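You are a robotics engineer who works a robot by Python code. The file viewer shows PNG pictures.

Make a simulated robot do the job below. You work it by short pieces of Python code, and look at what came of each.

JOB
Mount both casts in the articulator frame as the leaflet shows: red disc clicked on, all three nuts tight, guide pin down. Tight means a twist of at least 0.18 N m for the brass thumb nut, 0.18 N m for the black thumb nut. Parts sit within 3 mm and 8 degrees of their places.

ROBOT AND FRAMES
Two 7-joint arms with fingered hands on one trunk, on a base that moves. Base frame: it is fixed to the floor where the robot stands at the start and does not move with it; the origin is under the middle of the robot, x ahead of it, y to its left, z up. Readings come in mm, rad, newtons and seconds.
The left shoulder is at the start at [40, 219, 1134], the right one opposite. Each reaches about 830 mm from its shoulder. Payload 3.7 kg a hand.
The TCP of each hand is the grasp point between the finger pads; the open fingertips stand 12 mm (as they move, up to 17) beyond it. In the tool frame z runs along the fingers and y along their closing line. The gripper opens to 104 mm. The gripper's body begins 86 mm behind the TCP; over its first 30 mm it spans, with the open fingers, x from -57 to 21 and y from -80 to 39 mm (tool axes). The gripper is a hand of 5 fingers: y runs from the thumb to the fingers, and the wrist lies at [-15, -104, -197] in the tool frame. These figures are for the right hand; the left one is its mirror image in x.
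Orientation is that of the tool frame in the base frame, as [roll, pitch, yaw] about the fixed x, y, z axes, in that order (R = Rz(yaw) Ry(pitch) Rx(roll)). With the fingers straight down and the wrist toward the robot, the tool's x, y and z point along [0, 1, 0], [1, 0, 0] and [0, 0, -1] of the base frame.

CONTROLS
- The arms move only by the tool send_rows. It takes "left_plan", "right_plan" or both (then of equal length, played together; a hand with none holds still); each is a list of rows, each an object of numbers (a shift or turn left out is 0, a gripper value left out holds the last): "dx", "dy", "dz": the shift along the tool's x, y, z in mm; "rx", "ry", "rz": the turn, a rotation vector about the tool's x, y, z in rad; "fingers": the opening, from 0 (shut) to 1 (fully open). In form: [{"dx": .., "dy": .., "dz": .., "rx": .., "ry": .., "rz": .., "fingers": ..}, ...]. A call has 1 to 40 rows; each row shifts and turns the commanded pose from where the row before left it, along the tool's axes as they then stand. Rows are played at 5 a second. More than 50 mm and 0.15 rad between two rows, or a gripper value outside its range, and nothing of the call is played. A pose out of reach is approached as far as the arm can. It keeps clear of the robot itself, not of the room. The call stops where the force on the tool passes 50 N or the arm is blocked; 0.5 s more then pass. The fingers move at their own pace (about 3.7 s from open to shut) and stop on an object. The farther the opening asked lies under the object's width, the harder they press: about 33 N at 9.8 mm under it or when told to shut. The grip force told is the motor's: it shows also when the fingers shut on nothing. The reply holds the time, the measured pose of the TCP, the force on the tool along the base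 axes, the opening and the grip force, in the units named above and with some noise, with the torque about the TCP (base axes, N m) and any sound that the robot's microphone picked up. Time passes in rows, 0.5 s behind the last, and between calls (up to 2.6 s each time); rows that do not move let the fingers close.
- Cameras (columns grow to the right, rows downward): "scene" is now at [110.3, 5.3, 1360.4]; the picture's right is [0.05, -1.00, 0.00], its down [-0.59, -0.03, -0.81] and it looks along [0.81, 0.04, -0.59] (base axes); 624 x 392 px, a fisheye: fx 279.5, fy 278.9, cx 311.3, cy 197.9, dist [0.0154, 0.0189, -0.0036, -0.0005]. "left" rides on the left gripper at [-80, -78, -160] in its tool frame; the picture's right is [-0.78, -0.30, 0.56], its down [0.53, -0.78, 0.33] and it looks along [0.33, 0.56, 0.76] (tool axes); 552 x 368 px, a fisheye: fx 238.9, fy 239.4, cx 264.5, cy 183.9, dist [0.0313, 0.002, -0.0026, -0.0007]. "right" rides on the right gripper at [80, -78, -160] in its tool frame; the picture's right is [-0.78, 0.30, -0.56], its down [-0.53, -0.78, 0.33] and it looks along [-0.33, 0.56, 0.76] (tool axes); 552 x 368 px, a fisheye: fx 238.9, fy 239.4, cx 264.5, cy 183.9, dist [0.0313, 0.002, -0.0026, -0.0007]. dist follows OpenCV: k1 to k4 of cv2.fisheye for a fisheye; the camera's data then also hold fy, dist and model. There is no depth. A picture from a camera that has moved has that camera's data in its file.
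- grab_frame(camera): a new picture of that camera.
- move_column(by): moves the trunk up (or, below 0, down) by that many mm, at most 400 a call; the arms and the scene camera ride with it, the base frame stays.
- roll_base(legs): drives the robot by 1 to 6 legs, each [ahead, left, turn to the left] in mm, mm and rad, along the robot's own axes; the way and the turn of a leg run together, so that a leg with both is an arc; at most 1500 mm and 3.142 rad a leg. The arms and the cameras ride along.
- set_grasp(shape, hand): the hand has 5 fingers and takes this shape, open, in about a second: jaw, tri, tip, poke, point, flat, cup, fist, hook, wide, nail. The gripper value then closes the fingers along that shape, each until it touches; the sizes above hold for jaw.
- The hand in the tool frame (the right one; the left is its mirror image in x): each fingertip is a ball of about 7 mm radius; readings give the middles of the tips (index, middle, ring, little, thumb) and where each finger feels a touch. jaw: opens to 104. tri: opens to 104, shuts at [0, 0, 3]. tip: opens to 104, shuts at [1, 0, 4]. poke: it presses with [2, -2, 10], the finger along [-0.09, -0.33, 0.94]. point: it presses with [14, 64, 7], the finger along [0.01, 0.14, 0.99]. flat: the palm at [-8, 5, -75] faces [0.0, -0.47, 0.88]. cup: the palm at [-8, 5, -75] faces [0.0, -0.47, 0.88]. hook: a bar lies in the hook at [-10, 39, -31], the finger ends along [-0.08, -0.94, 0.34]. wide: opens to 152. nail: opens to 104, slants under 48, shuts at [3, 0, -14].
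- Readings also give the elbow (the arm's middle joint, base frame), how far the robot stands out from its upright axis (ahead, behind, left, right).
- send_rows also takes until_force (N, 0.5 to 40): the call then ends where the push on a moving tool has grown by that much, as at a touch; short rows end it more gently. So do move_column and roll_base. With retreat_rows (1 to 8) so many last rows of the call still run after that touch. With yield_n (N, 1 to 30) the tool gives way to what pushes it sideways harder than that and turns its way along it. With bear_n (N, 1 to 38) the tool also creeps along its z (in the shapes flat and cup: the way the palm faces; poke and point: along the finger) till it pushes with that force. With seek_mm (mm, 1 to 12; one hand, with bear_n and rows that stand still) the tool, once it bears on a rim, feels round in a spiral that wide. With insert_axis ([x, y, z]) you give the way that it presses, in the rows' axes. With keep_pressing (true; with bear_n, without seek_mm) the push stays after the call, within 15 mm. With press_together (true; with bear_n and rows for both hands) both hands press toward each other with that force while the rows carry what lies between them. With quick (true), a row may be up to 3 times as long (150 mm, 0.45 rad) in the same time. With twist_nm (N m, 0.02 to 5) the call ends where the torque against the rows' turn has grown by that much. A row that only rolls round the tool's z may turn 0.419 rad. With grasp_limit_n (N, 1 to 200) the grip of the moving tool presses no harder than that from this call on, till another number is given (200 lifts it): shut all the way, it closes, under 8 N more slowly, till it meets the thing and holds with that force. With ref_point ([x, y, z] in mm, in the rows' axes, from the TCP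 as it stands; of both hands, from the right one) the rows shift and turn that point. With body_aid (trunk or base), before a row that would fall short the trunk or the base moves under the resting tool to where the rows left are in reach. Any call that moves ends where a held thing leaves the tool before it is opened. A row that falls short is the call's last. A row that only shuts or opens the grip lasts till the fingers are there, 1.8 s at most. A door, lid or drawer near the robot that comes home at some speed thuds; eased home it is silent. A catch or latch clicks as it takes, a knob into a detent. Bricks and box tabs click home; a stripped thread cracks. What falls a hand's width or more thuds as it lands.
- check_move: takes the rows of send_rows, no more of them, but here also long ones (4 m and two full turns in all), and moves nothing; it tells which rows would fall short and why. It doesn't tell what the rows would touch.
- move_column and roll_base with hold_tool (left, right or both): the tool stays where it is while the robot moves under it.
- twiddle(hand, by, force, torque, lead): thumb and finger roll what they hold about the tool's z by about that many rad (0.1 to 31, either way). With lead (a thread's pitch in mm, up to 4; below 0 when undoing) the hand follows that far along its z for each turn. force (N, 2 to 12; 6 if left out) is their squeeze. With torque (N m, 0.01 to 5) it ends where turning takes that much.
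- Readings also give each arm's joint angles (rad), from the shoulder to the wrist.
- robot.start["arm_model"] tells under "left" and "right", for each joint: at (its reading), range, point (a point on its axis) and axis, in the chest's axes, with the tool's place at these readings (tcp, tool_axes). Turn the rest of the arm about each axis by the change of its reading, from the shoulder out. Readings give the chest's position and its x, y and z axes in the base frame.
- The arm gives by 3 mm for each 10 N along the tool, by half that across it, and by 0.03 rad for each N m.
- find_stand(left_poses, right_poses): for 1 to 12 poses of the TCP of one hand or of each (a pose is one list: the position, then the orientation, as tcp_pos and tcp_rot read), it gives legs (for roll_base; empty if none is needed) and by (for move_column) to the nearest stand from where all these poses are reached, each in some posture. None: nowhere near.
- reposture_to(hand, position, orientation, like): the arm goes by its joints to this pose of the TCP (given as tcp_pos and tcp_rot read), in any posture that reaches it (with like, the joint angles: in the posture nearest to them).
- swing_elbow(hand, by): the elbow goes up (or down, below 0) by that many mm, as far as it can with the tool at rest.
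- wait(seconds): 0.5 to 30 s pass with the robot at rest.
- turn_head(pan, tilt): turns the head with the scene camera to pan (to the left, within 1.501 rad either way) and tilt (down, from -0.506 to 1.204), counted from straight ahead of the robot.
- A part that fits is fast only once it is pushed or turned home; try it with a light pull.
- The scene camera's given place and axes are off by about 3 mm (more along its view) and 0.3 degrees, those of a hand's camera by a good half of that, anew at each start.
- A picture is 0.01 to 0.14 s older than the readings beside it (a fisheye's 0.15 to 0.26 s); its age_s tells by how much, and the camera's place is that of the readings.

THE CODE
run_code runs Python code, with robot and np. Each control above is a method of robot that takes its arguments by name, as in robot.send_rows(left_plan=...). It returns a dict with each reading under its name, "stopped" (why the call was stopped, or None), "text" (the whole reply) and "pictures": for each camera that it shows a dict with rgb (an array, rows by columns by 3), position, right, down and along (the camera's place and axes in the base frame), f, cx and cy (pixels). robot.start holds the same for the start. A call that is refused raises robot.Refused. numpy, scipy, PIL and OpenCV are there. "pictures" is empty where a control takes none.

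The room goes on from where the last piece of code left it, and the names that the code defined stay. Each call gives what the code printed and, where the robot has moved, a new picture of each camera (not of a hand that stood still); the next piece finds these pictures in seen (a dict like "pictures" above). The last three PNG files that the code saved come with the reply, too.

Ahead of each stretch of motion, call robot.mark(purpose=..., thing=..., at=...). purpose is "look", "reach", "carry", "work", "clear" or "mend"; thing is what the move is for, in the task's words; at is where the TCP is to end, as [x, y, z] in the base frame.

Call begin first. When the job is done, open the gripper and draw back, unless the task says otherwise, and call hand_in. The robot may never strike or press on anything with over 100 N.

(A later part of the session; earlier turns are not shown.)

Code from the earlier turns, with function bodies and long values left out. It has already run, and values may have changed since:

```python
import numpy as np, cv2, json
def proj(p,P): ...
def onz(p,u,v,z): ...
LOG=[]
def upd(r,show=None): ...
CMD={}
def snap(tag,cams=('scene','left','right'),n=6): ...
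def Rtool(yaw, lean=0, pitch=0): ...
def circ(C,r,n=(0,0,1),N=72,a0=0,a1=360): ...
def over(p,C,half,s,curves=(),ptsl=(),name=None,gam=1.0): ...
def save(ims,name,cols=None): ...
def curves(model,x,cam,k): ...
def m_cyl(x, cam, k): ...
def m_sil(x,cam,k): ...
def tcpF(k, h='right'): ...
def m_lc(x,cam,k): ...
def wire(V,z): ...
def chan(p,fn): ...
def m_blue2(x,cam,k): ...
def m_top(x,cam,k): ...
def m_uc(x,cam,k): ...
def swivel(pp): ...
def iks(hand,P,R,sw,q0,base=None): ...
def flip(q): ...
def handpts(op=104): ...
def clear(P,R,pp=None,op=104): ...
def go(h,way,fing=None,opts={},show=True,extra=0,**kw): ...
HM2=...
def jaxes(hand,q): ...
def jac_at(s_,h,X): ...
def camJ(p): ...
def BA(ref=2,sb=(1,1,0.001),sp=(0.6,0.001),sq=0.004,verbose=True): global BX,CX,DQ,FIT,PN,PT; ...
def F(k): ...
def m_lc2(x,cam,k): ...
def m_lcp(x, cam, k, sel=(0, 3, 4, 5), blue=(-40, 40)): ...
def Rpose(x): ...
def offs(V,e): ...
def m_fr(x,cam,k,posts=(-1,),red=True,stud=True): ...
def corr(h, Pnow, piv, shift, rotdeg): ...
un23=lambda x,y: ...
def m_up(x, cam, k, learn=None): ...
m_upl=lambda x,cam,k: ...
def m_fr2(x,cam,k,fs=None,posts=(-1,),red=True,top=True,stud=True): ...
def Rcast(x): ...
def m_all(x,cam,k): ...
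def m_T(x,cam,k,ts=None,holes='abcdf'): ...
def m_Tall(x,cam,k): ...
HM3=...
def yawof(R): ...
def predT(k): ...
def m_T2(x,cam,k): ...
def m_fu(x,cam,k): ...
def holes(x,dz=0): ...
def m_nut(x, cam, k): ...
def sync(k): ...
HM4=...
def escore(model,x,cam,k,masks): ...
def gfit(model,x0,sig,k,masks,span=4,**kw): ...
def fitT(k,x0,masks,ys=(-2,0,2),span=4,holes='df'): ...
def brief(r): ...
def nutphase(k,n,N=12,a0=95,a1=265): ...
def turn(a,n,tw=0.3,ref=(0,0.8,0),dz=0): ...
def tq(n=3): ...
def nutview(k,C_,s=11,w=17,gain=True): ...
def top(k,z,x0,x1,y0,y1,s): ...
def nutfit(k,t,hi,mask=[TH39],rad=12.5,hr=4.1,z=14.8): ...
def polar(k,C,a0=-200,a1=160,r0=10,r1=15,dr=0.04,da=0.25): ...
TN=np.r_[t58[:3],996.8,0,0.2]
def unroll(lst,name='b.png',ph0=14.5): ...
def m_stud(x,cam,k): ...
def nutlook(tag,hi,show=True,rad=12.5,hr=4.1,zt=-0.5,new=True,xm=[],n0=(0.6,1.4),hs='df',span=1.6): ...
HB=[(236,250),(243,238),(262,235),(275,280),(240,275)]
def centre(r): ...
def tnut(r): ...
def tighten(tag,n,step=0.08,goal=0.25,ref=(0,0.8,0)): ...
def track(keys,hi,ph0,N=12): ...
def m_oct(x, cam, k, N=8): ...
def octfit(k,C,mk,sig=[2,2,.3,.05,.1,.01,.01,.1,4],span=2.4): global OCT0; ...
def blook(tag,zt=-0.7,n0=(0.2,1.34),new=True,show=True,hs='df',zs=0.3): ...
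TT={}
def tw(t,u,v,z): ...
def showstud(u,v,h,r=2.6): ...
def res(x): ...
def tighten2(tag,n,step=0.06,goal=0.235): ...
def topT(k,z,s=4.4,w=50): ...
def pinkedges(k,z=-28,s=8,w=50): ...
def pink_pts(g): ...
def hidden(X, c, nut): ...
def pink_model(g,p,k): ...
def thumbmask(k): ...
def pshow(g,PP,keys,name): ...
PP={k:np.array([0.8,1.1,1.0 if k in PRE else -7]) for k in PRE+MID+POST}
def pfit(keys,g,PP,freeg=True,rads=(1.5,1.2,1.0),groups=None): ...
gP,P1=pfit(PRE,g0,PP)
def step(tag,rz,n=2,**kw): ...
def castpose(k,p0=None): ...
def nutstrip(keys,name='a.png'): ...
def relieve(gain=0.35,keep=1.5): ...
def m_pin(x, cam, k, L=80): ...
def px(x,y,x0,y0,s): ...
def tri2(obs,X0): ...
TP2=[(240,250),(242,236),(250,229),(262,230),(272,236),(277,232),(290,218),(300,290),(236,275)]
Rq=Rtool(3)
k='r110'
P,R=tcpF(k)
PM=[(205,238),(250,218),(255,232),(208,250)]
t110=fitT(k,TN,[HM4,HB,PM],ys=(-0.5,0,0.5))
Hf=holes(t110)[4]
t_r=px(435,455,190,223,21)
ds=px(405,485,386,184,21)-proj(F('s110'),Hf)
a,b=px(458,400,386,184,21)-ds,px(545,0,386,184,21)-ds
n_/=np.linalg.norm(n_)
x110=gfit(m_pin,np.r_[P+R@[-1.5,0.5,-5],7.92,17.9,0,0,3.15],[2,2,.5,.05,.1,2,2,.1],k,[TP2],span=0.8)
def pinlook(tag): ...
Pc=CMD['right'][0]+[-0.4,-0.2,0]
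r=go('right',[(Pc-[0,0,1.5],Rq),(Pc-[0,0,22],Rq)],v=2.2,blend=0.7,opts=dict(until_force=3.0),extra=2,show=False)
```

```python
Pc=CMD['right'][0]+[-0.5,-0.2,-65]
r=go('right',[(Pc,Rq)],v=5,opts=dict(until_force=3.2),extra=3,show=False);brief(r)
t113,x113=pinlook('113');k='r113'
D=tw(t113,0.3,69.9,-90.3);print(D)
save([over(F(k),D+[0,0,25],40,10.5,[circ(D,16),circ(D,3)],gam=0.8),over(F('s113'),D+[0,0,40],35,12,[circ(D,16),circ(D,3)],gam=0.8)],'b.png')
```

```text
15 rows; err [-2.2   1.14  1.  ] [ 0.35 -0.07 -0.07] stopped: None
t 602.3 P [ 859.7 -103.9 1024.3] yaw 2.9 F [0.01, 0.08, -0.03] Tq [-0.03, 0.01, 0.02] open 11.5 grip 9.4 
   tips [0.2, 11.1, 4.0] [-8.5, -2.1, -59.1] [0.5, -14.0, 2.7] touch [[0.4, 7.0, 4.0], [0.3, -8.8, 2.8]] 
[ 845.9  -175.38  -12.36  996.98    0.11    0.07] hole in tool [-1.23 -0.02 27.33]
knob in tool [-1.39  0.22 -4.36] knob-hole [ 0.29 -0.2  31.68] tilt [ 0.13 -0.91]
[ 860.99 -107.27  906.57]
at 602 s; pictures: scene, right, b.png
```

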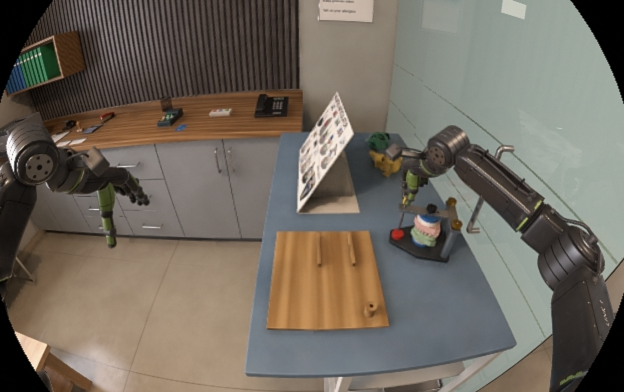

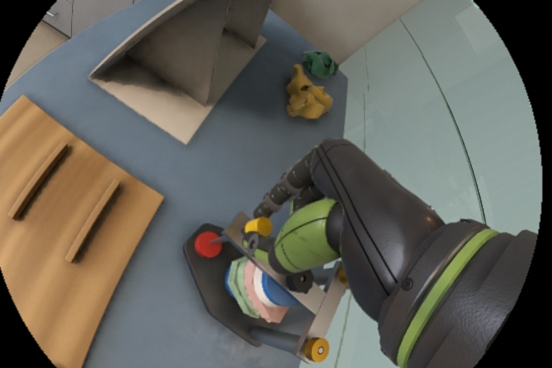

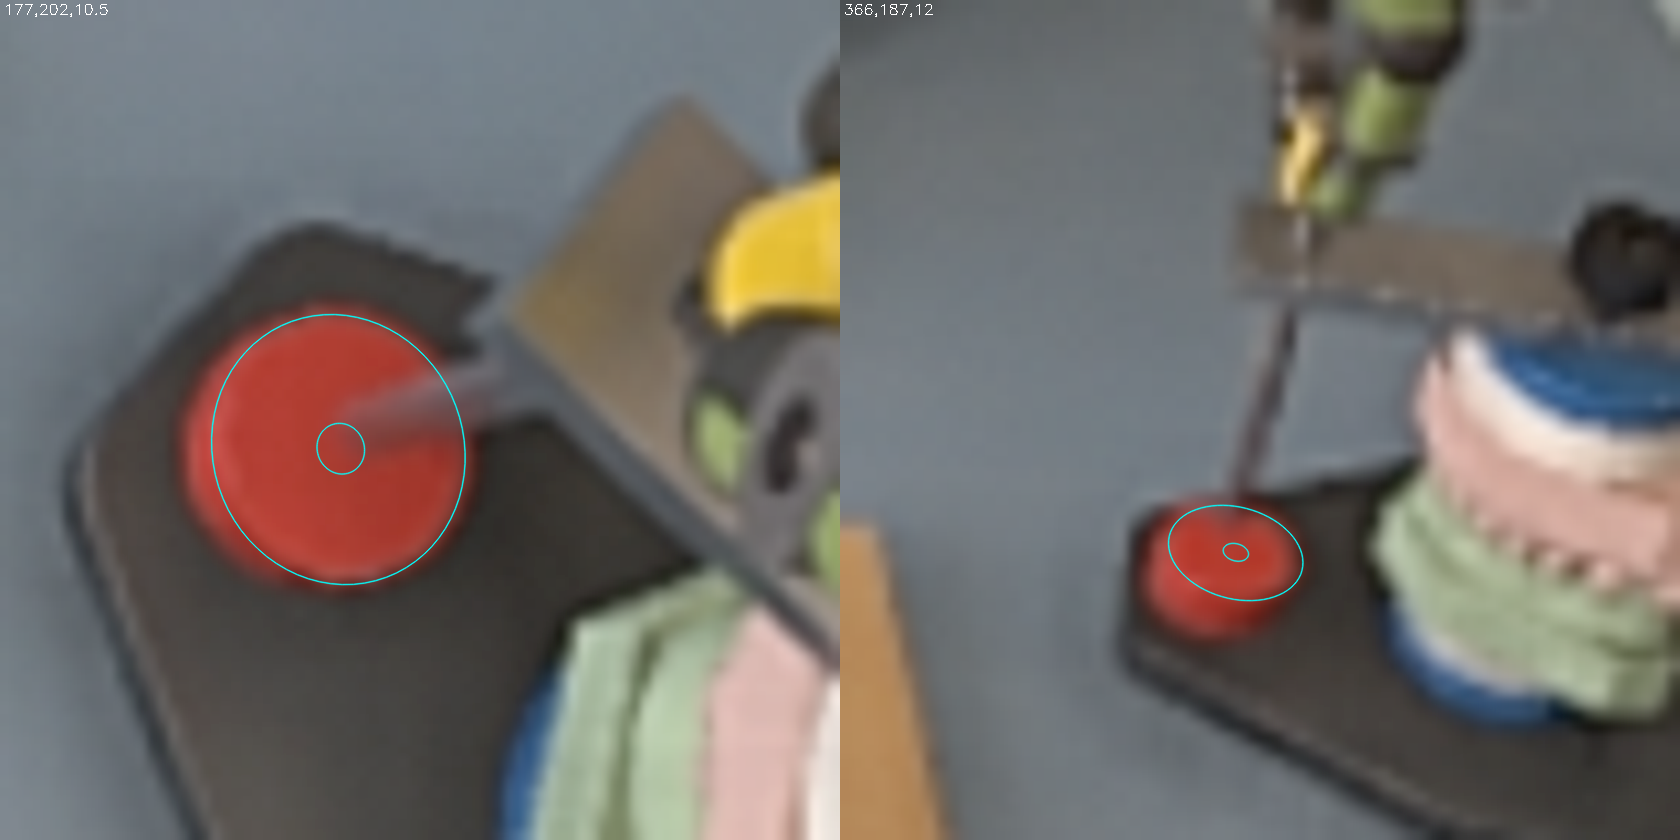

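```python
r=go('right',[(CMD['right'][0]-[0,0,10.5],Rq)],v=1.1,ease=False,opts=dict(until_force=2.8),extra=2,show=False);brief(r)
r=brief(upd(robot.wait(seconds=0.5)))
t114,x114=pinlook('114');k='r114'
D=tw(t114,0.3,69.9,-90.3)
save([over(F(k),D+[0,0,25],40,10.5,[],gam=0.8),over(F('s114'),D+[0,0,40],35,12,[],gam=0.8)],'b.png')
```

```text
10 rows; err [-0.8   2.14  4.2 ] [ 0.35 -0.07 -0.07] stopped: stopped in row 10 (right hand): the force on the tool changed by as much as was asked; the commanded pose now lies on the row's line, as far along as the tool got
t 604.9 P [ 861.1 -102.9 1017. ] yaw 2.9 F [0.0, 0.3, 1.1] Tq [0.0, -0.01, -0.01] open 11.5 grip 8.7 
   tips [0.2, 11.1, 4.0] [-8.5, -2.1, -59.1] [0.5, -14.0, 2.7] touch [[0.1, 7.4, 4.0], [-0.8, -8.5, 3.1]] stopped in row 10 (right hand): the force on the tool changed by as much as was asked; the commanded pose now lies on the row's line, as far along as the tool got
t 605.4 P [ 861.1 -103.  1017. ] yaw 2.9 F [-0.28, 0.07, 1.23] Tq [0.0, 0.02, 0.03] open 11.5 grip 8.7 
   tips [0.2, 11.1, 4.0] [-8.5, -2.1, -59.1] [0.5, -14.0, 2.7] touch [[-0.5, 6.9, 3.9], [-0.5, -8.0, 2.8]] 
[ 846.2  -173.42  -12.27  996.08    0.16   -0.06] hole in tool [-1.9  -0.52 19.24]
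knob in tool [-1.49  0.33 -4.4 ] knob-hole [ 0.8   0.4  23.64] tilt [-0.66 -0.51]
at 605 s; pictures: scene, right, b.png
```

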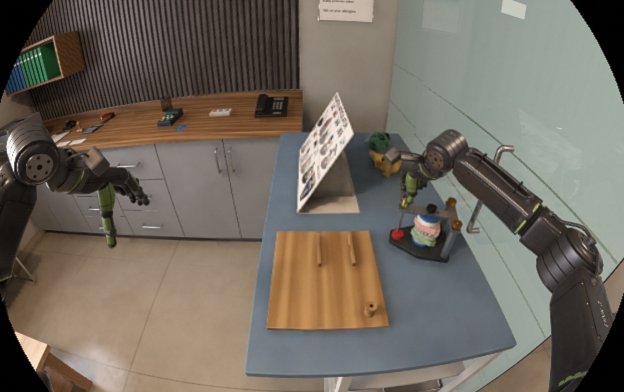

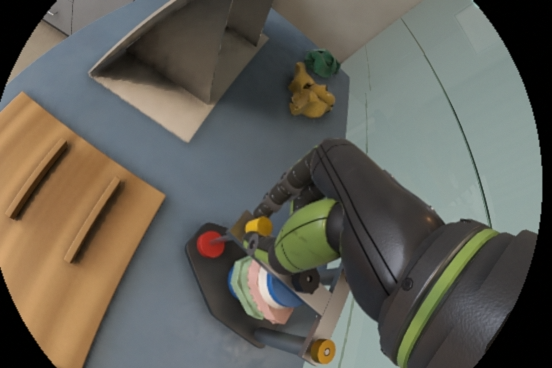

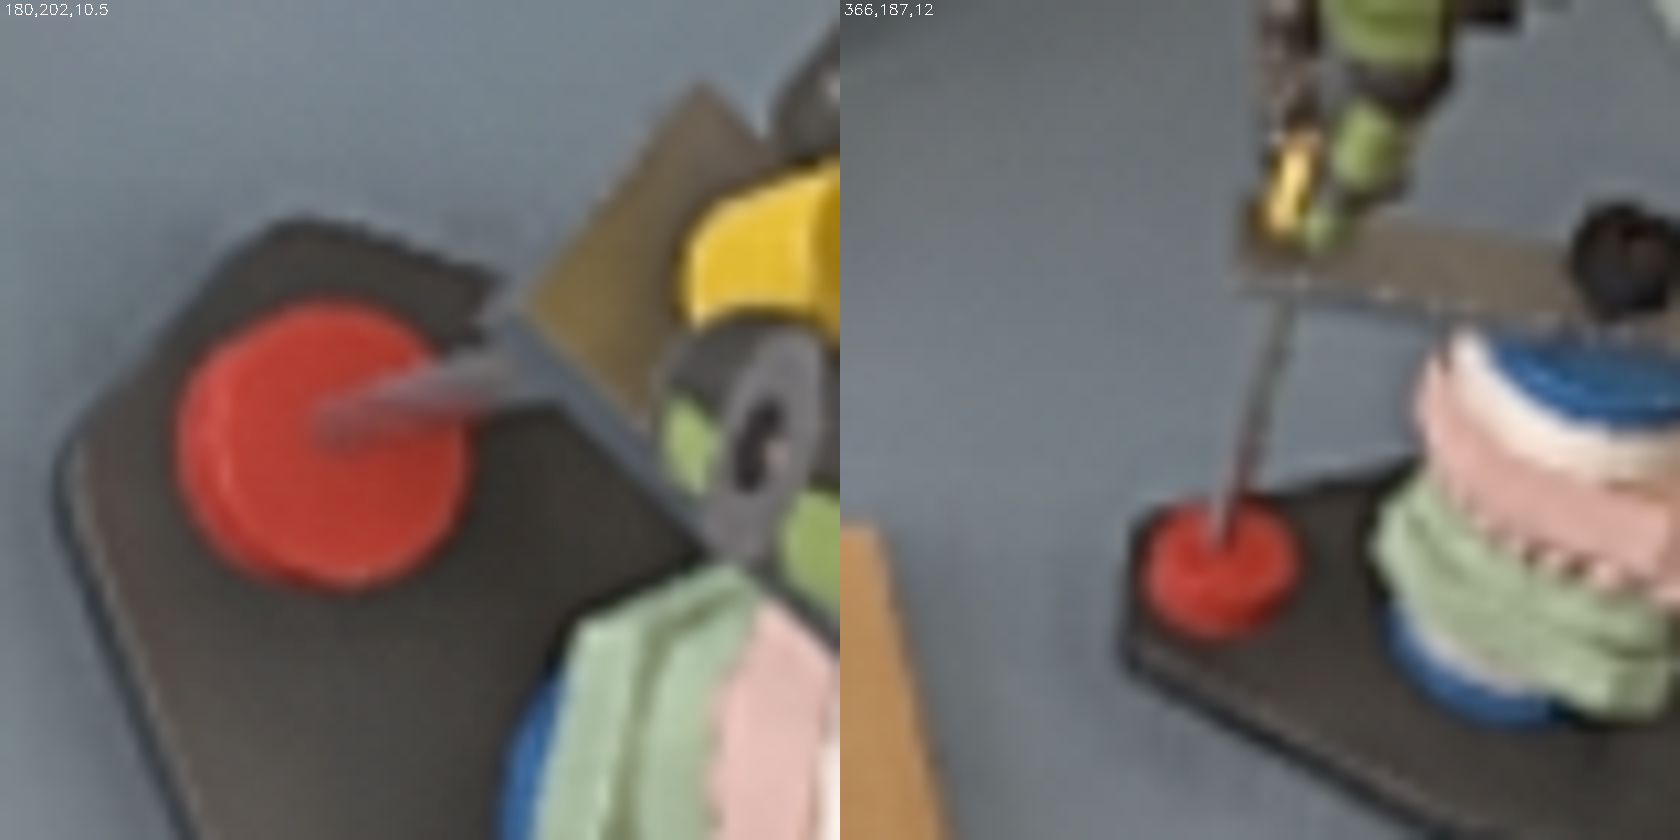

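```python
robot.mark(purpose='clear',thing='guide pin',at=[740,-100,1130])
r=brief(upd(robot.send_rows(right_plan=[{'fingers':0.36},{}])))
assert r['right_opening']>30
sync('r114');P=CMD['right'][0]
r=go('right',[(P+[0,0,42],Rq)],fing=0.6,v=11,extra=3,show=False);brief(r)
snap('115',('right','scene'));k='r115'
t=fitT(k,TN,[HM2,PM],ys=(-0.5,0,0.5));TT[k]=t
g=gfit(lambda x,c_,k:m_fr2(x,c_,k,top=False,stud=False,red=False),t-[0,0,0,102.5,0,0],[2,2,1,2,.05,.05],k,[HM2],span=1.6,quiet=True);print('frame',g,'T-frame',(t-g)[:4])
loc=lambda X:Rcast(g).T@(X-np.r_[g[:2],g[3]])
x=gfit(lambda x,c_,k:m_cyl(x,c_,k),np.r_[holes(t)[4]+[0,0,24],7.9,17.9,0,0],[2,2,.5,.05,.1,1,1],k,[HM3],span=1.6,quiet=True);print('knob top in frame',loc(x[:3]))
dsk=gfit(m_sil,np.r_[tw(g,0,70,6),16,11.5,0,0],[2,2,.5,.3,.5,1,1],k,[PM],span=1.6,quiet=True);print('disc in frame',loc(dsk[:3]),dsk[3:])
lc=gfit(m_lcp,g,[2,2,3,.7,1,1],k,[HM2],span=1.6,quiet=True);print('green - frame',lc-g)
for kk in('r113','r114','r115'):
    PP[kk]=np.array([-0.3,-0.4,-3.]);PP.update(pfit([kk],gP,PP,freeg=False)[1])
save([over(F(k),np.r_[846,-160,960],105,4.2,curves(m_lcp,lc,F(k),0)+curves(m_fr2,g,F(k),0)[:6],gam=0.8),over(F('s115'),np.r_[846,-160,960],44,10,[],gam=0.8)],'a.png')
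pshow(gP,PP,['r113','r114','r115'],'b.png')
```

```text
t 607.1 P [ 861.3 -101.3 1015.2] yaw 2.9 F [-0.05, -0.22, 0.45] Tq [-0.02, -0.02, 0.03] open 38.5 grip 0.1 
   tips [0.3, 26.4, 3.8] [-9.7, -4.1, -47.5] [0.0, -26.6, 3.6] touch [] 
6 rows; err [-0.98 -2.08  0.12] [-0.17 -0.1  -0.07] stopped: None
t 609.0 P [ 860.4 -104.3 1057.4] yaw 2.9 F [0.3, 0.01, 0.44] Tq [-0.01, -0.01, -0.02] open 61.5 grip 0.0 
   tips [-0.3, 37.7, 3.6] [-9.7, -4.1, -47.5] [0.6, -40.0, 3.1] touch [] 
frame [ 846.12 -172.78  -12.59  895.85    0.09    0.12] T-frame [ -0.09  -0.82  -0.05 100.46]
knob top in frame [  0.25  69.45 124.22]
disc in frame [ 0.05 69.23  5.98] [15.89 11.38 -0.15  0.09]
green - frame [-0.91 -1.07 -3.27 -0.03 -0.15  1.34]
r113 [-0.   -0.35 -3.24] +- [0.06 0.1  0.24]
r114 [ 0.12 -0.22 -3.13] +- [0.06 0.1  0.24]
r115 [-0.35 -0.25 -3.01] +- [0.08 0.16 0.34]
at 609 s; pictures: scene, right, a.png, b.png
```

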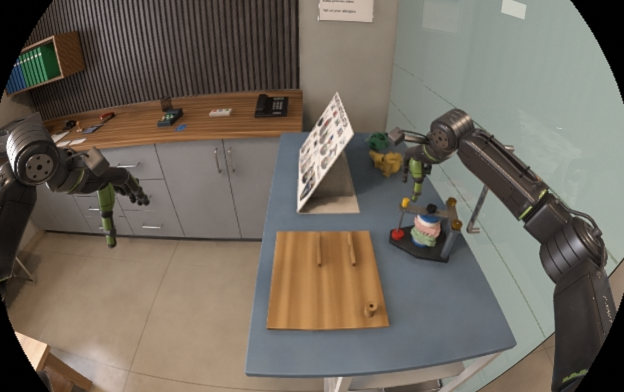

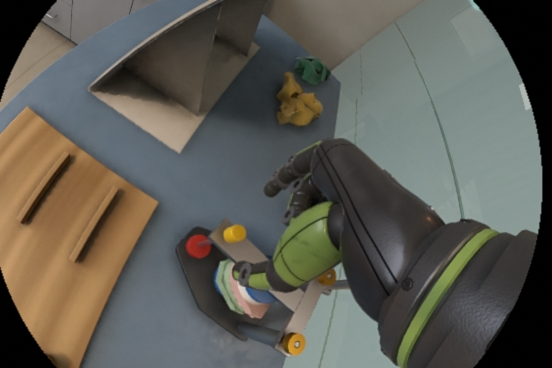

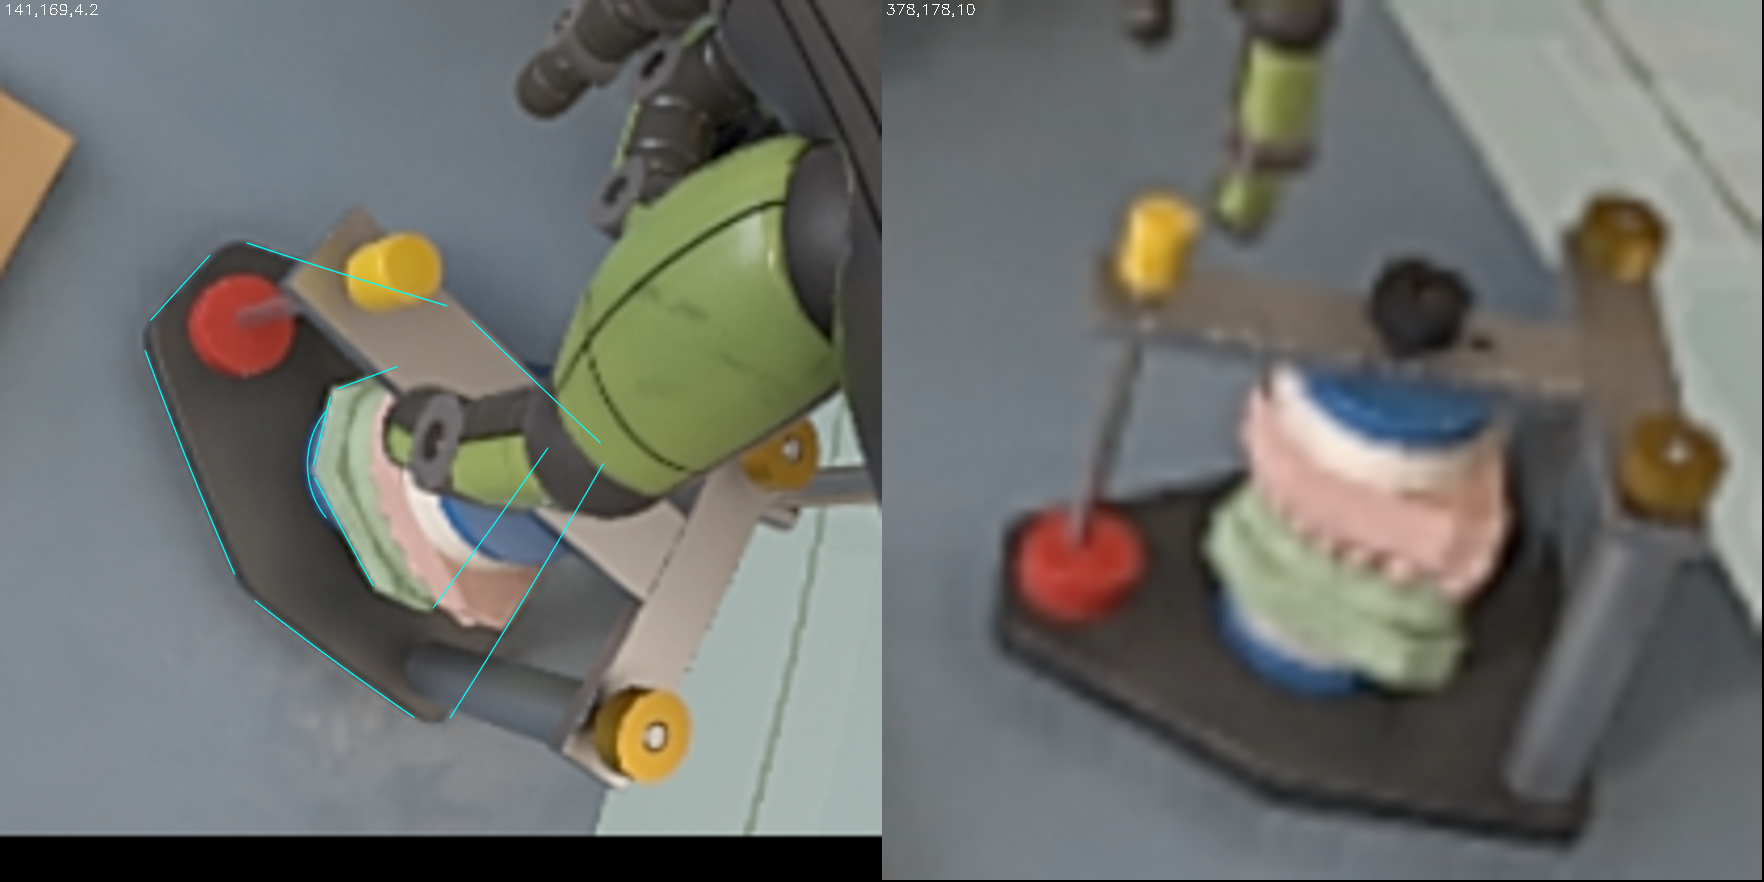

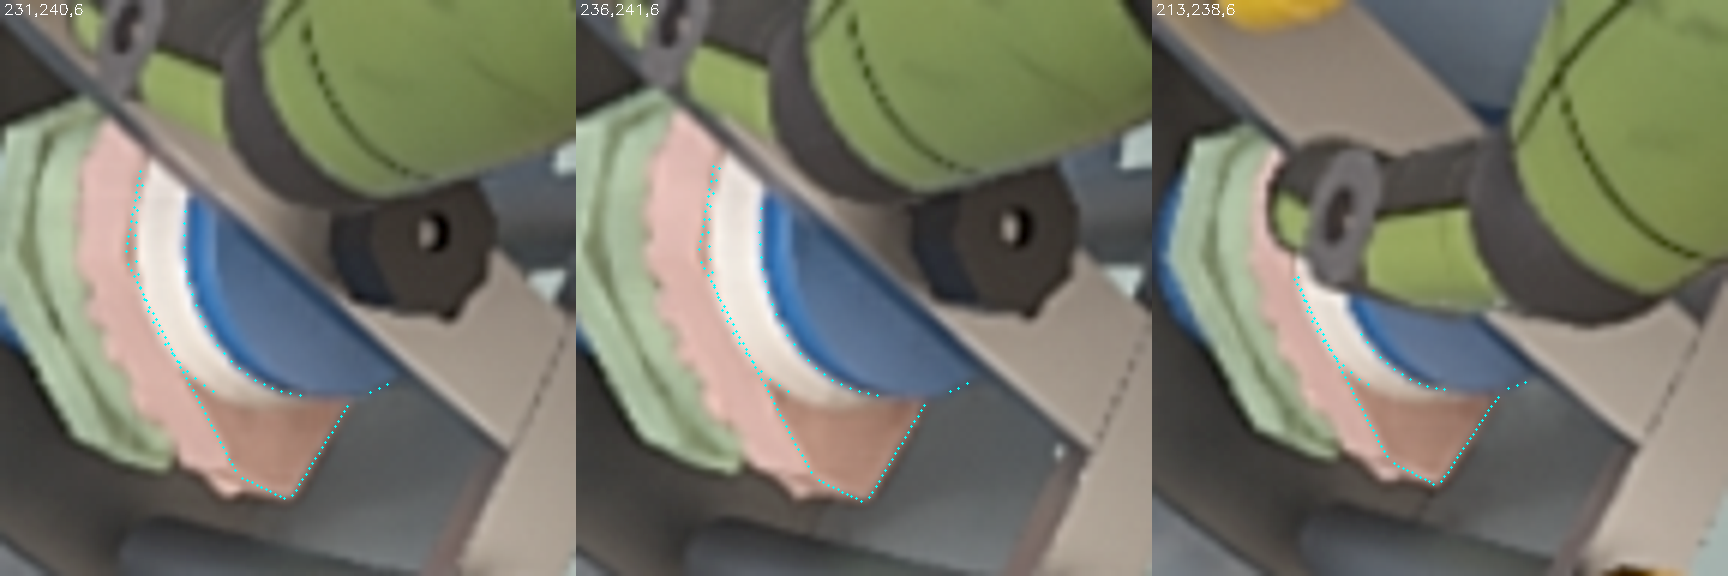

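```python
sync('r115');P=CMD['right'][0]
r=go('right',[(P+[-8,0,30],Rq),((740,-100,1130),Rtool(0))],fing=1.0,v=20,blend=25,extra=3,show=False);brief(r);print(r['right_elbow'])
snap('116',('right','scene'))
for k in('r97_4','r99','r112','r114','r115'):
    t=TT[k];o=[]
    for i in(0,1):
        n=nutfit(k,t,i,mask=[]);ph=nutphase(k,n);o.append((round((ph[0]-t[2])%30,1),ph[1]))
    lc=gfit(m_lcp,t-[0,0,0,102.4,0,0],[2,2,3,.5,.3,.3],k,[HM2],span=1.6,quiet=True)
    print(k,'far, near phase',o,'green - T',(lc-t)[:3])
nutstrip(['r104_2','r112','r113','r114'],'c.png')
A=F('s19')['rgbf'];B=F('s116')['rgbf']
save([cv2.resize(x[80:340,260:480].clip(0,255).astype(np.uint8),None,fx=3.5,fy=3.5,interpolation=cv2.INTER_CUBIC) for x in(A,B)],'a.png')
print([ (r['time'],r['heard']) for r in LOG if r.get('heard')])
```

```text
10 rows; err [2.2 1.8 1.4] [-0.06  0.21  0.01] stopped: None
t 611.7 P [ 742.2  -98.2 1131.4] yaw 0.0 F [-0.53, -0.07, 0.09] Tq [0.03, -0.03, 0.01] open 97.4 grip 0.1 
   tips [-0.6, 57.0, 2.9] [-9.7, -4.1, -47.5] [-0.6, -60.3, 2.4] touch [] 
[471.7, -327.7, 1209.7]
r97_4 far, near phase [(np.float64(5.5), 0.09), (np.float64(6.3), 0.16)] green - T [ 0.78  0.15 -2.39]
r99 far, near phase [(np.float64(8.1), 0.11), (np.float64(5.7), 0.15)] green - T [ 2.21  2.85 -2.7 ]
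r112 far, near phase [(np.float64(14.5), 0.03), (np.float64(5.5), 0.09)] green - T [-0.29 -0.35 -2.43]
r114 far, near phase [(np.float64(10.3), 0.17), (np.float64(5.4), 0.13)] green - T [ 0.24 -0.03 -2.57]
r115 far, near phase [(np.float64(29.5), 0.09), (np.float64(6.5), 0.06)] green - T [-0.42 -0.41 -2.72]
[(45.8, 'snap')]
at 612 s; pictures: scene, right, c.png, a.png
```

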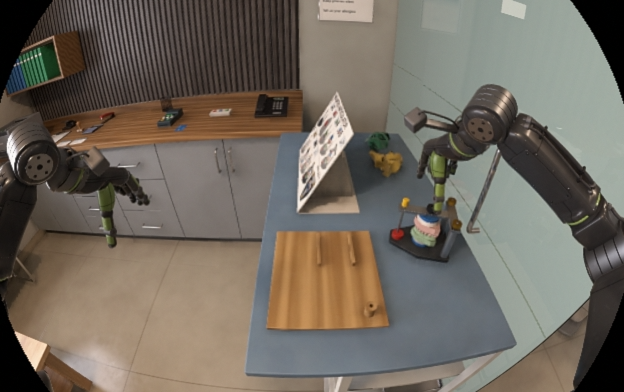

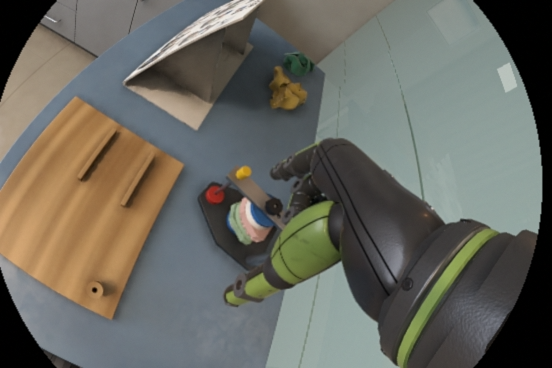

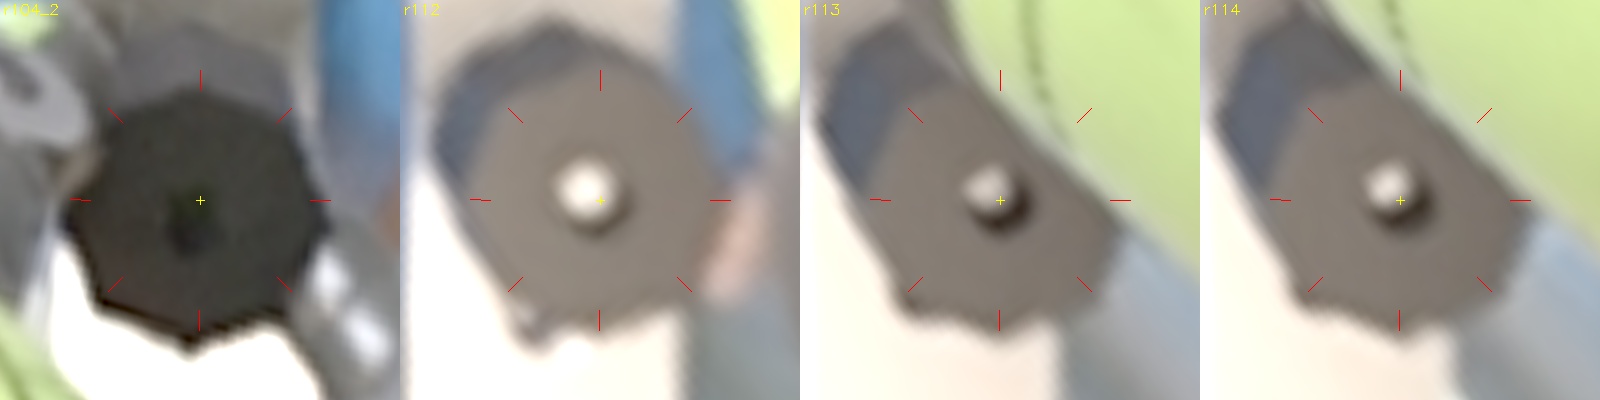

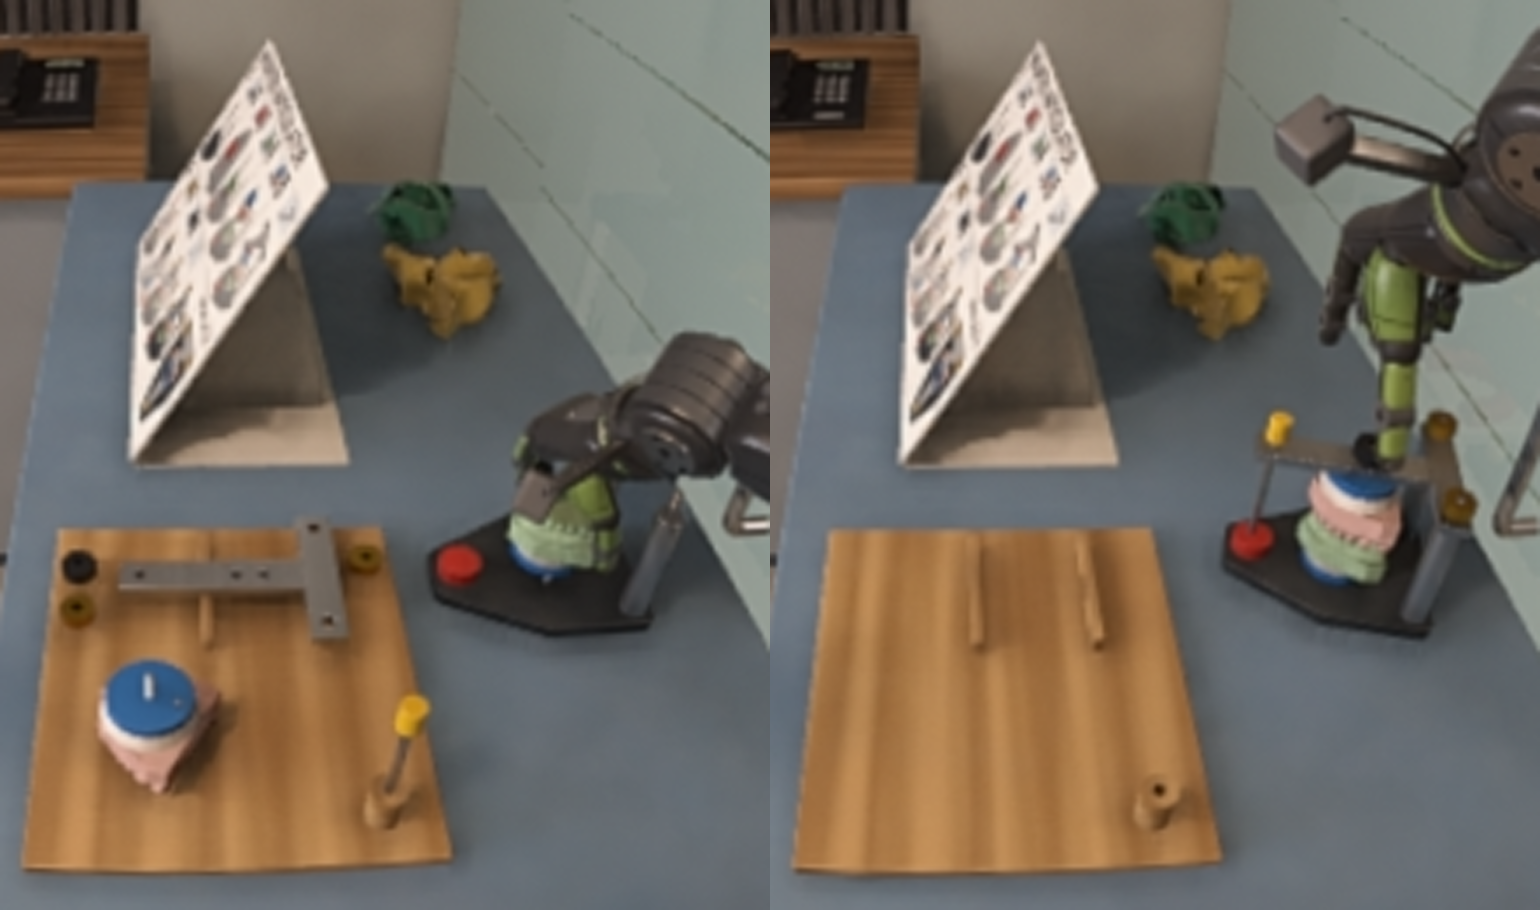

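Request:
hand_in()

```text
Handed in.
```

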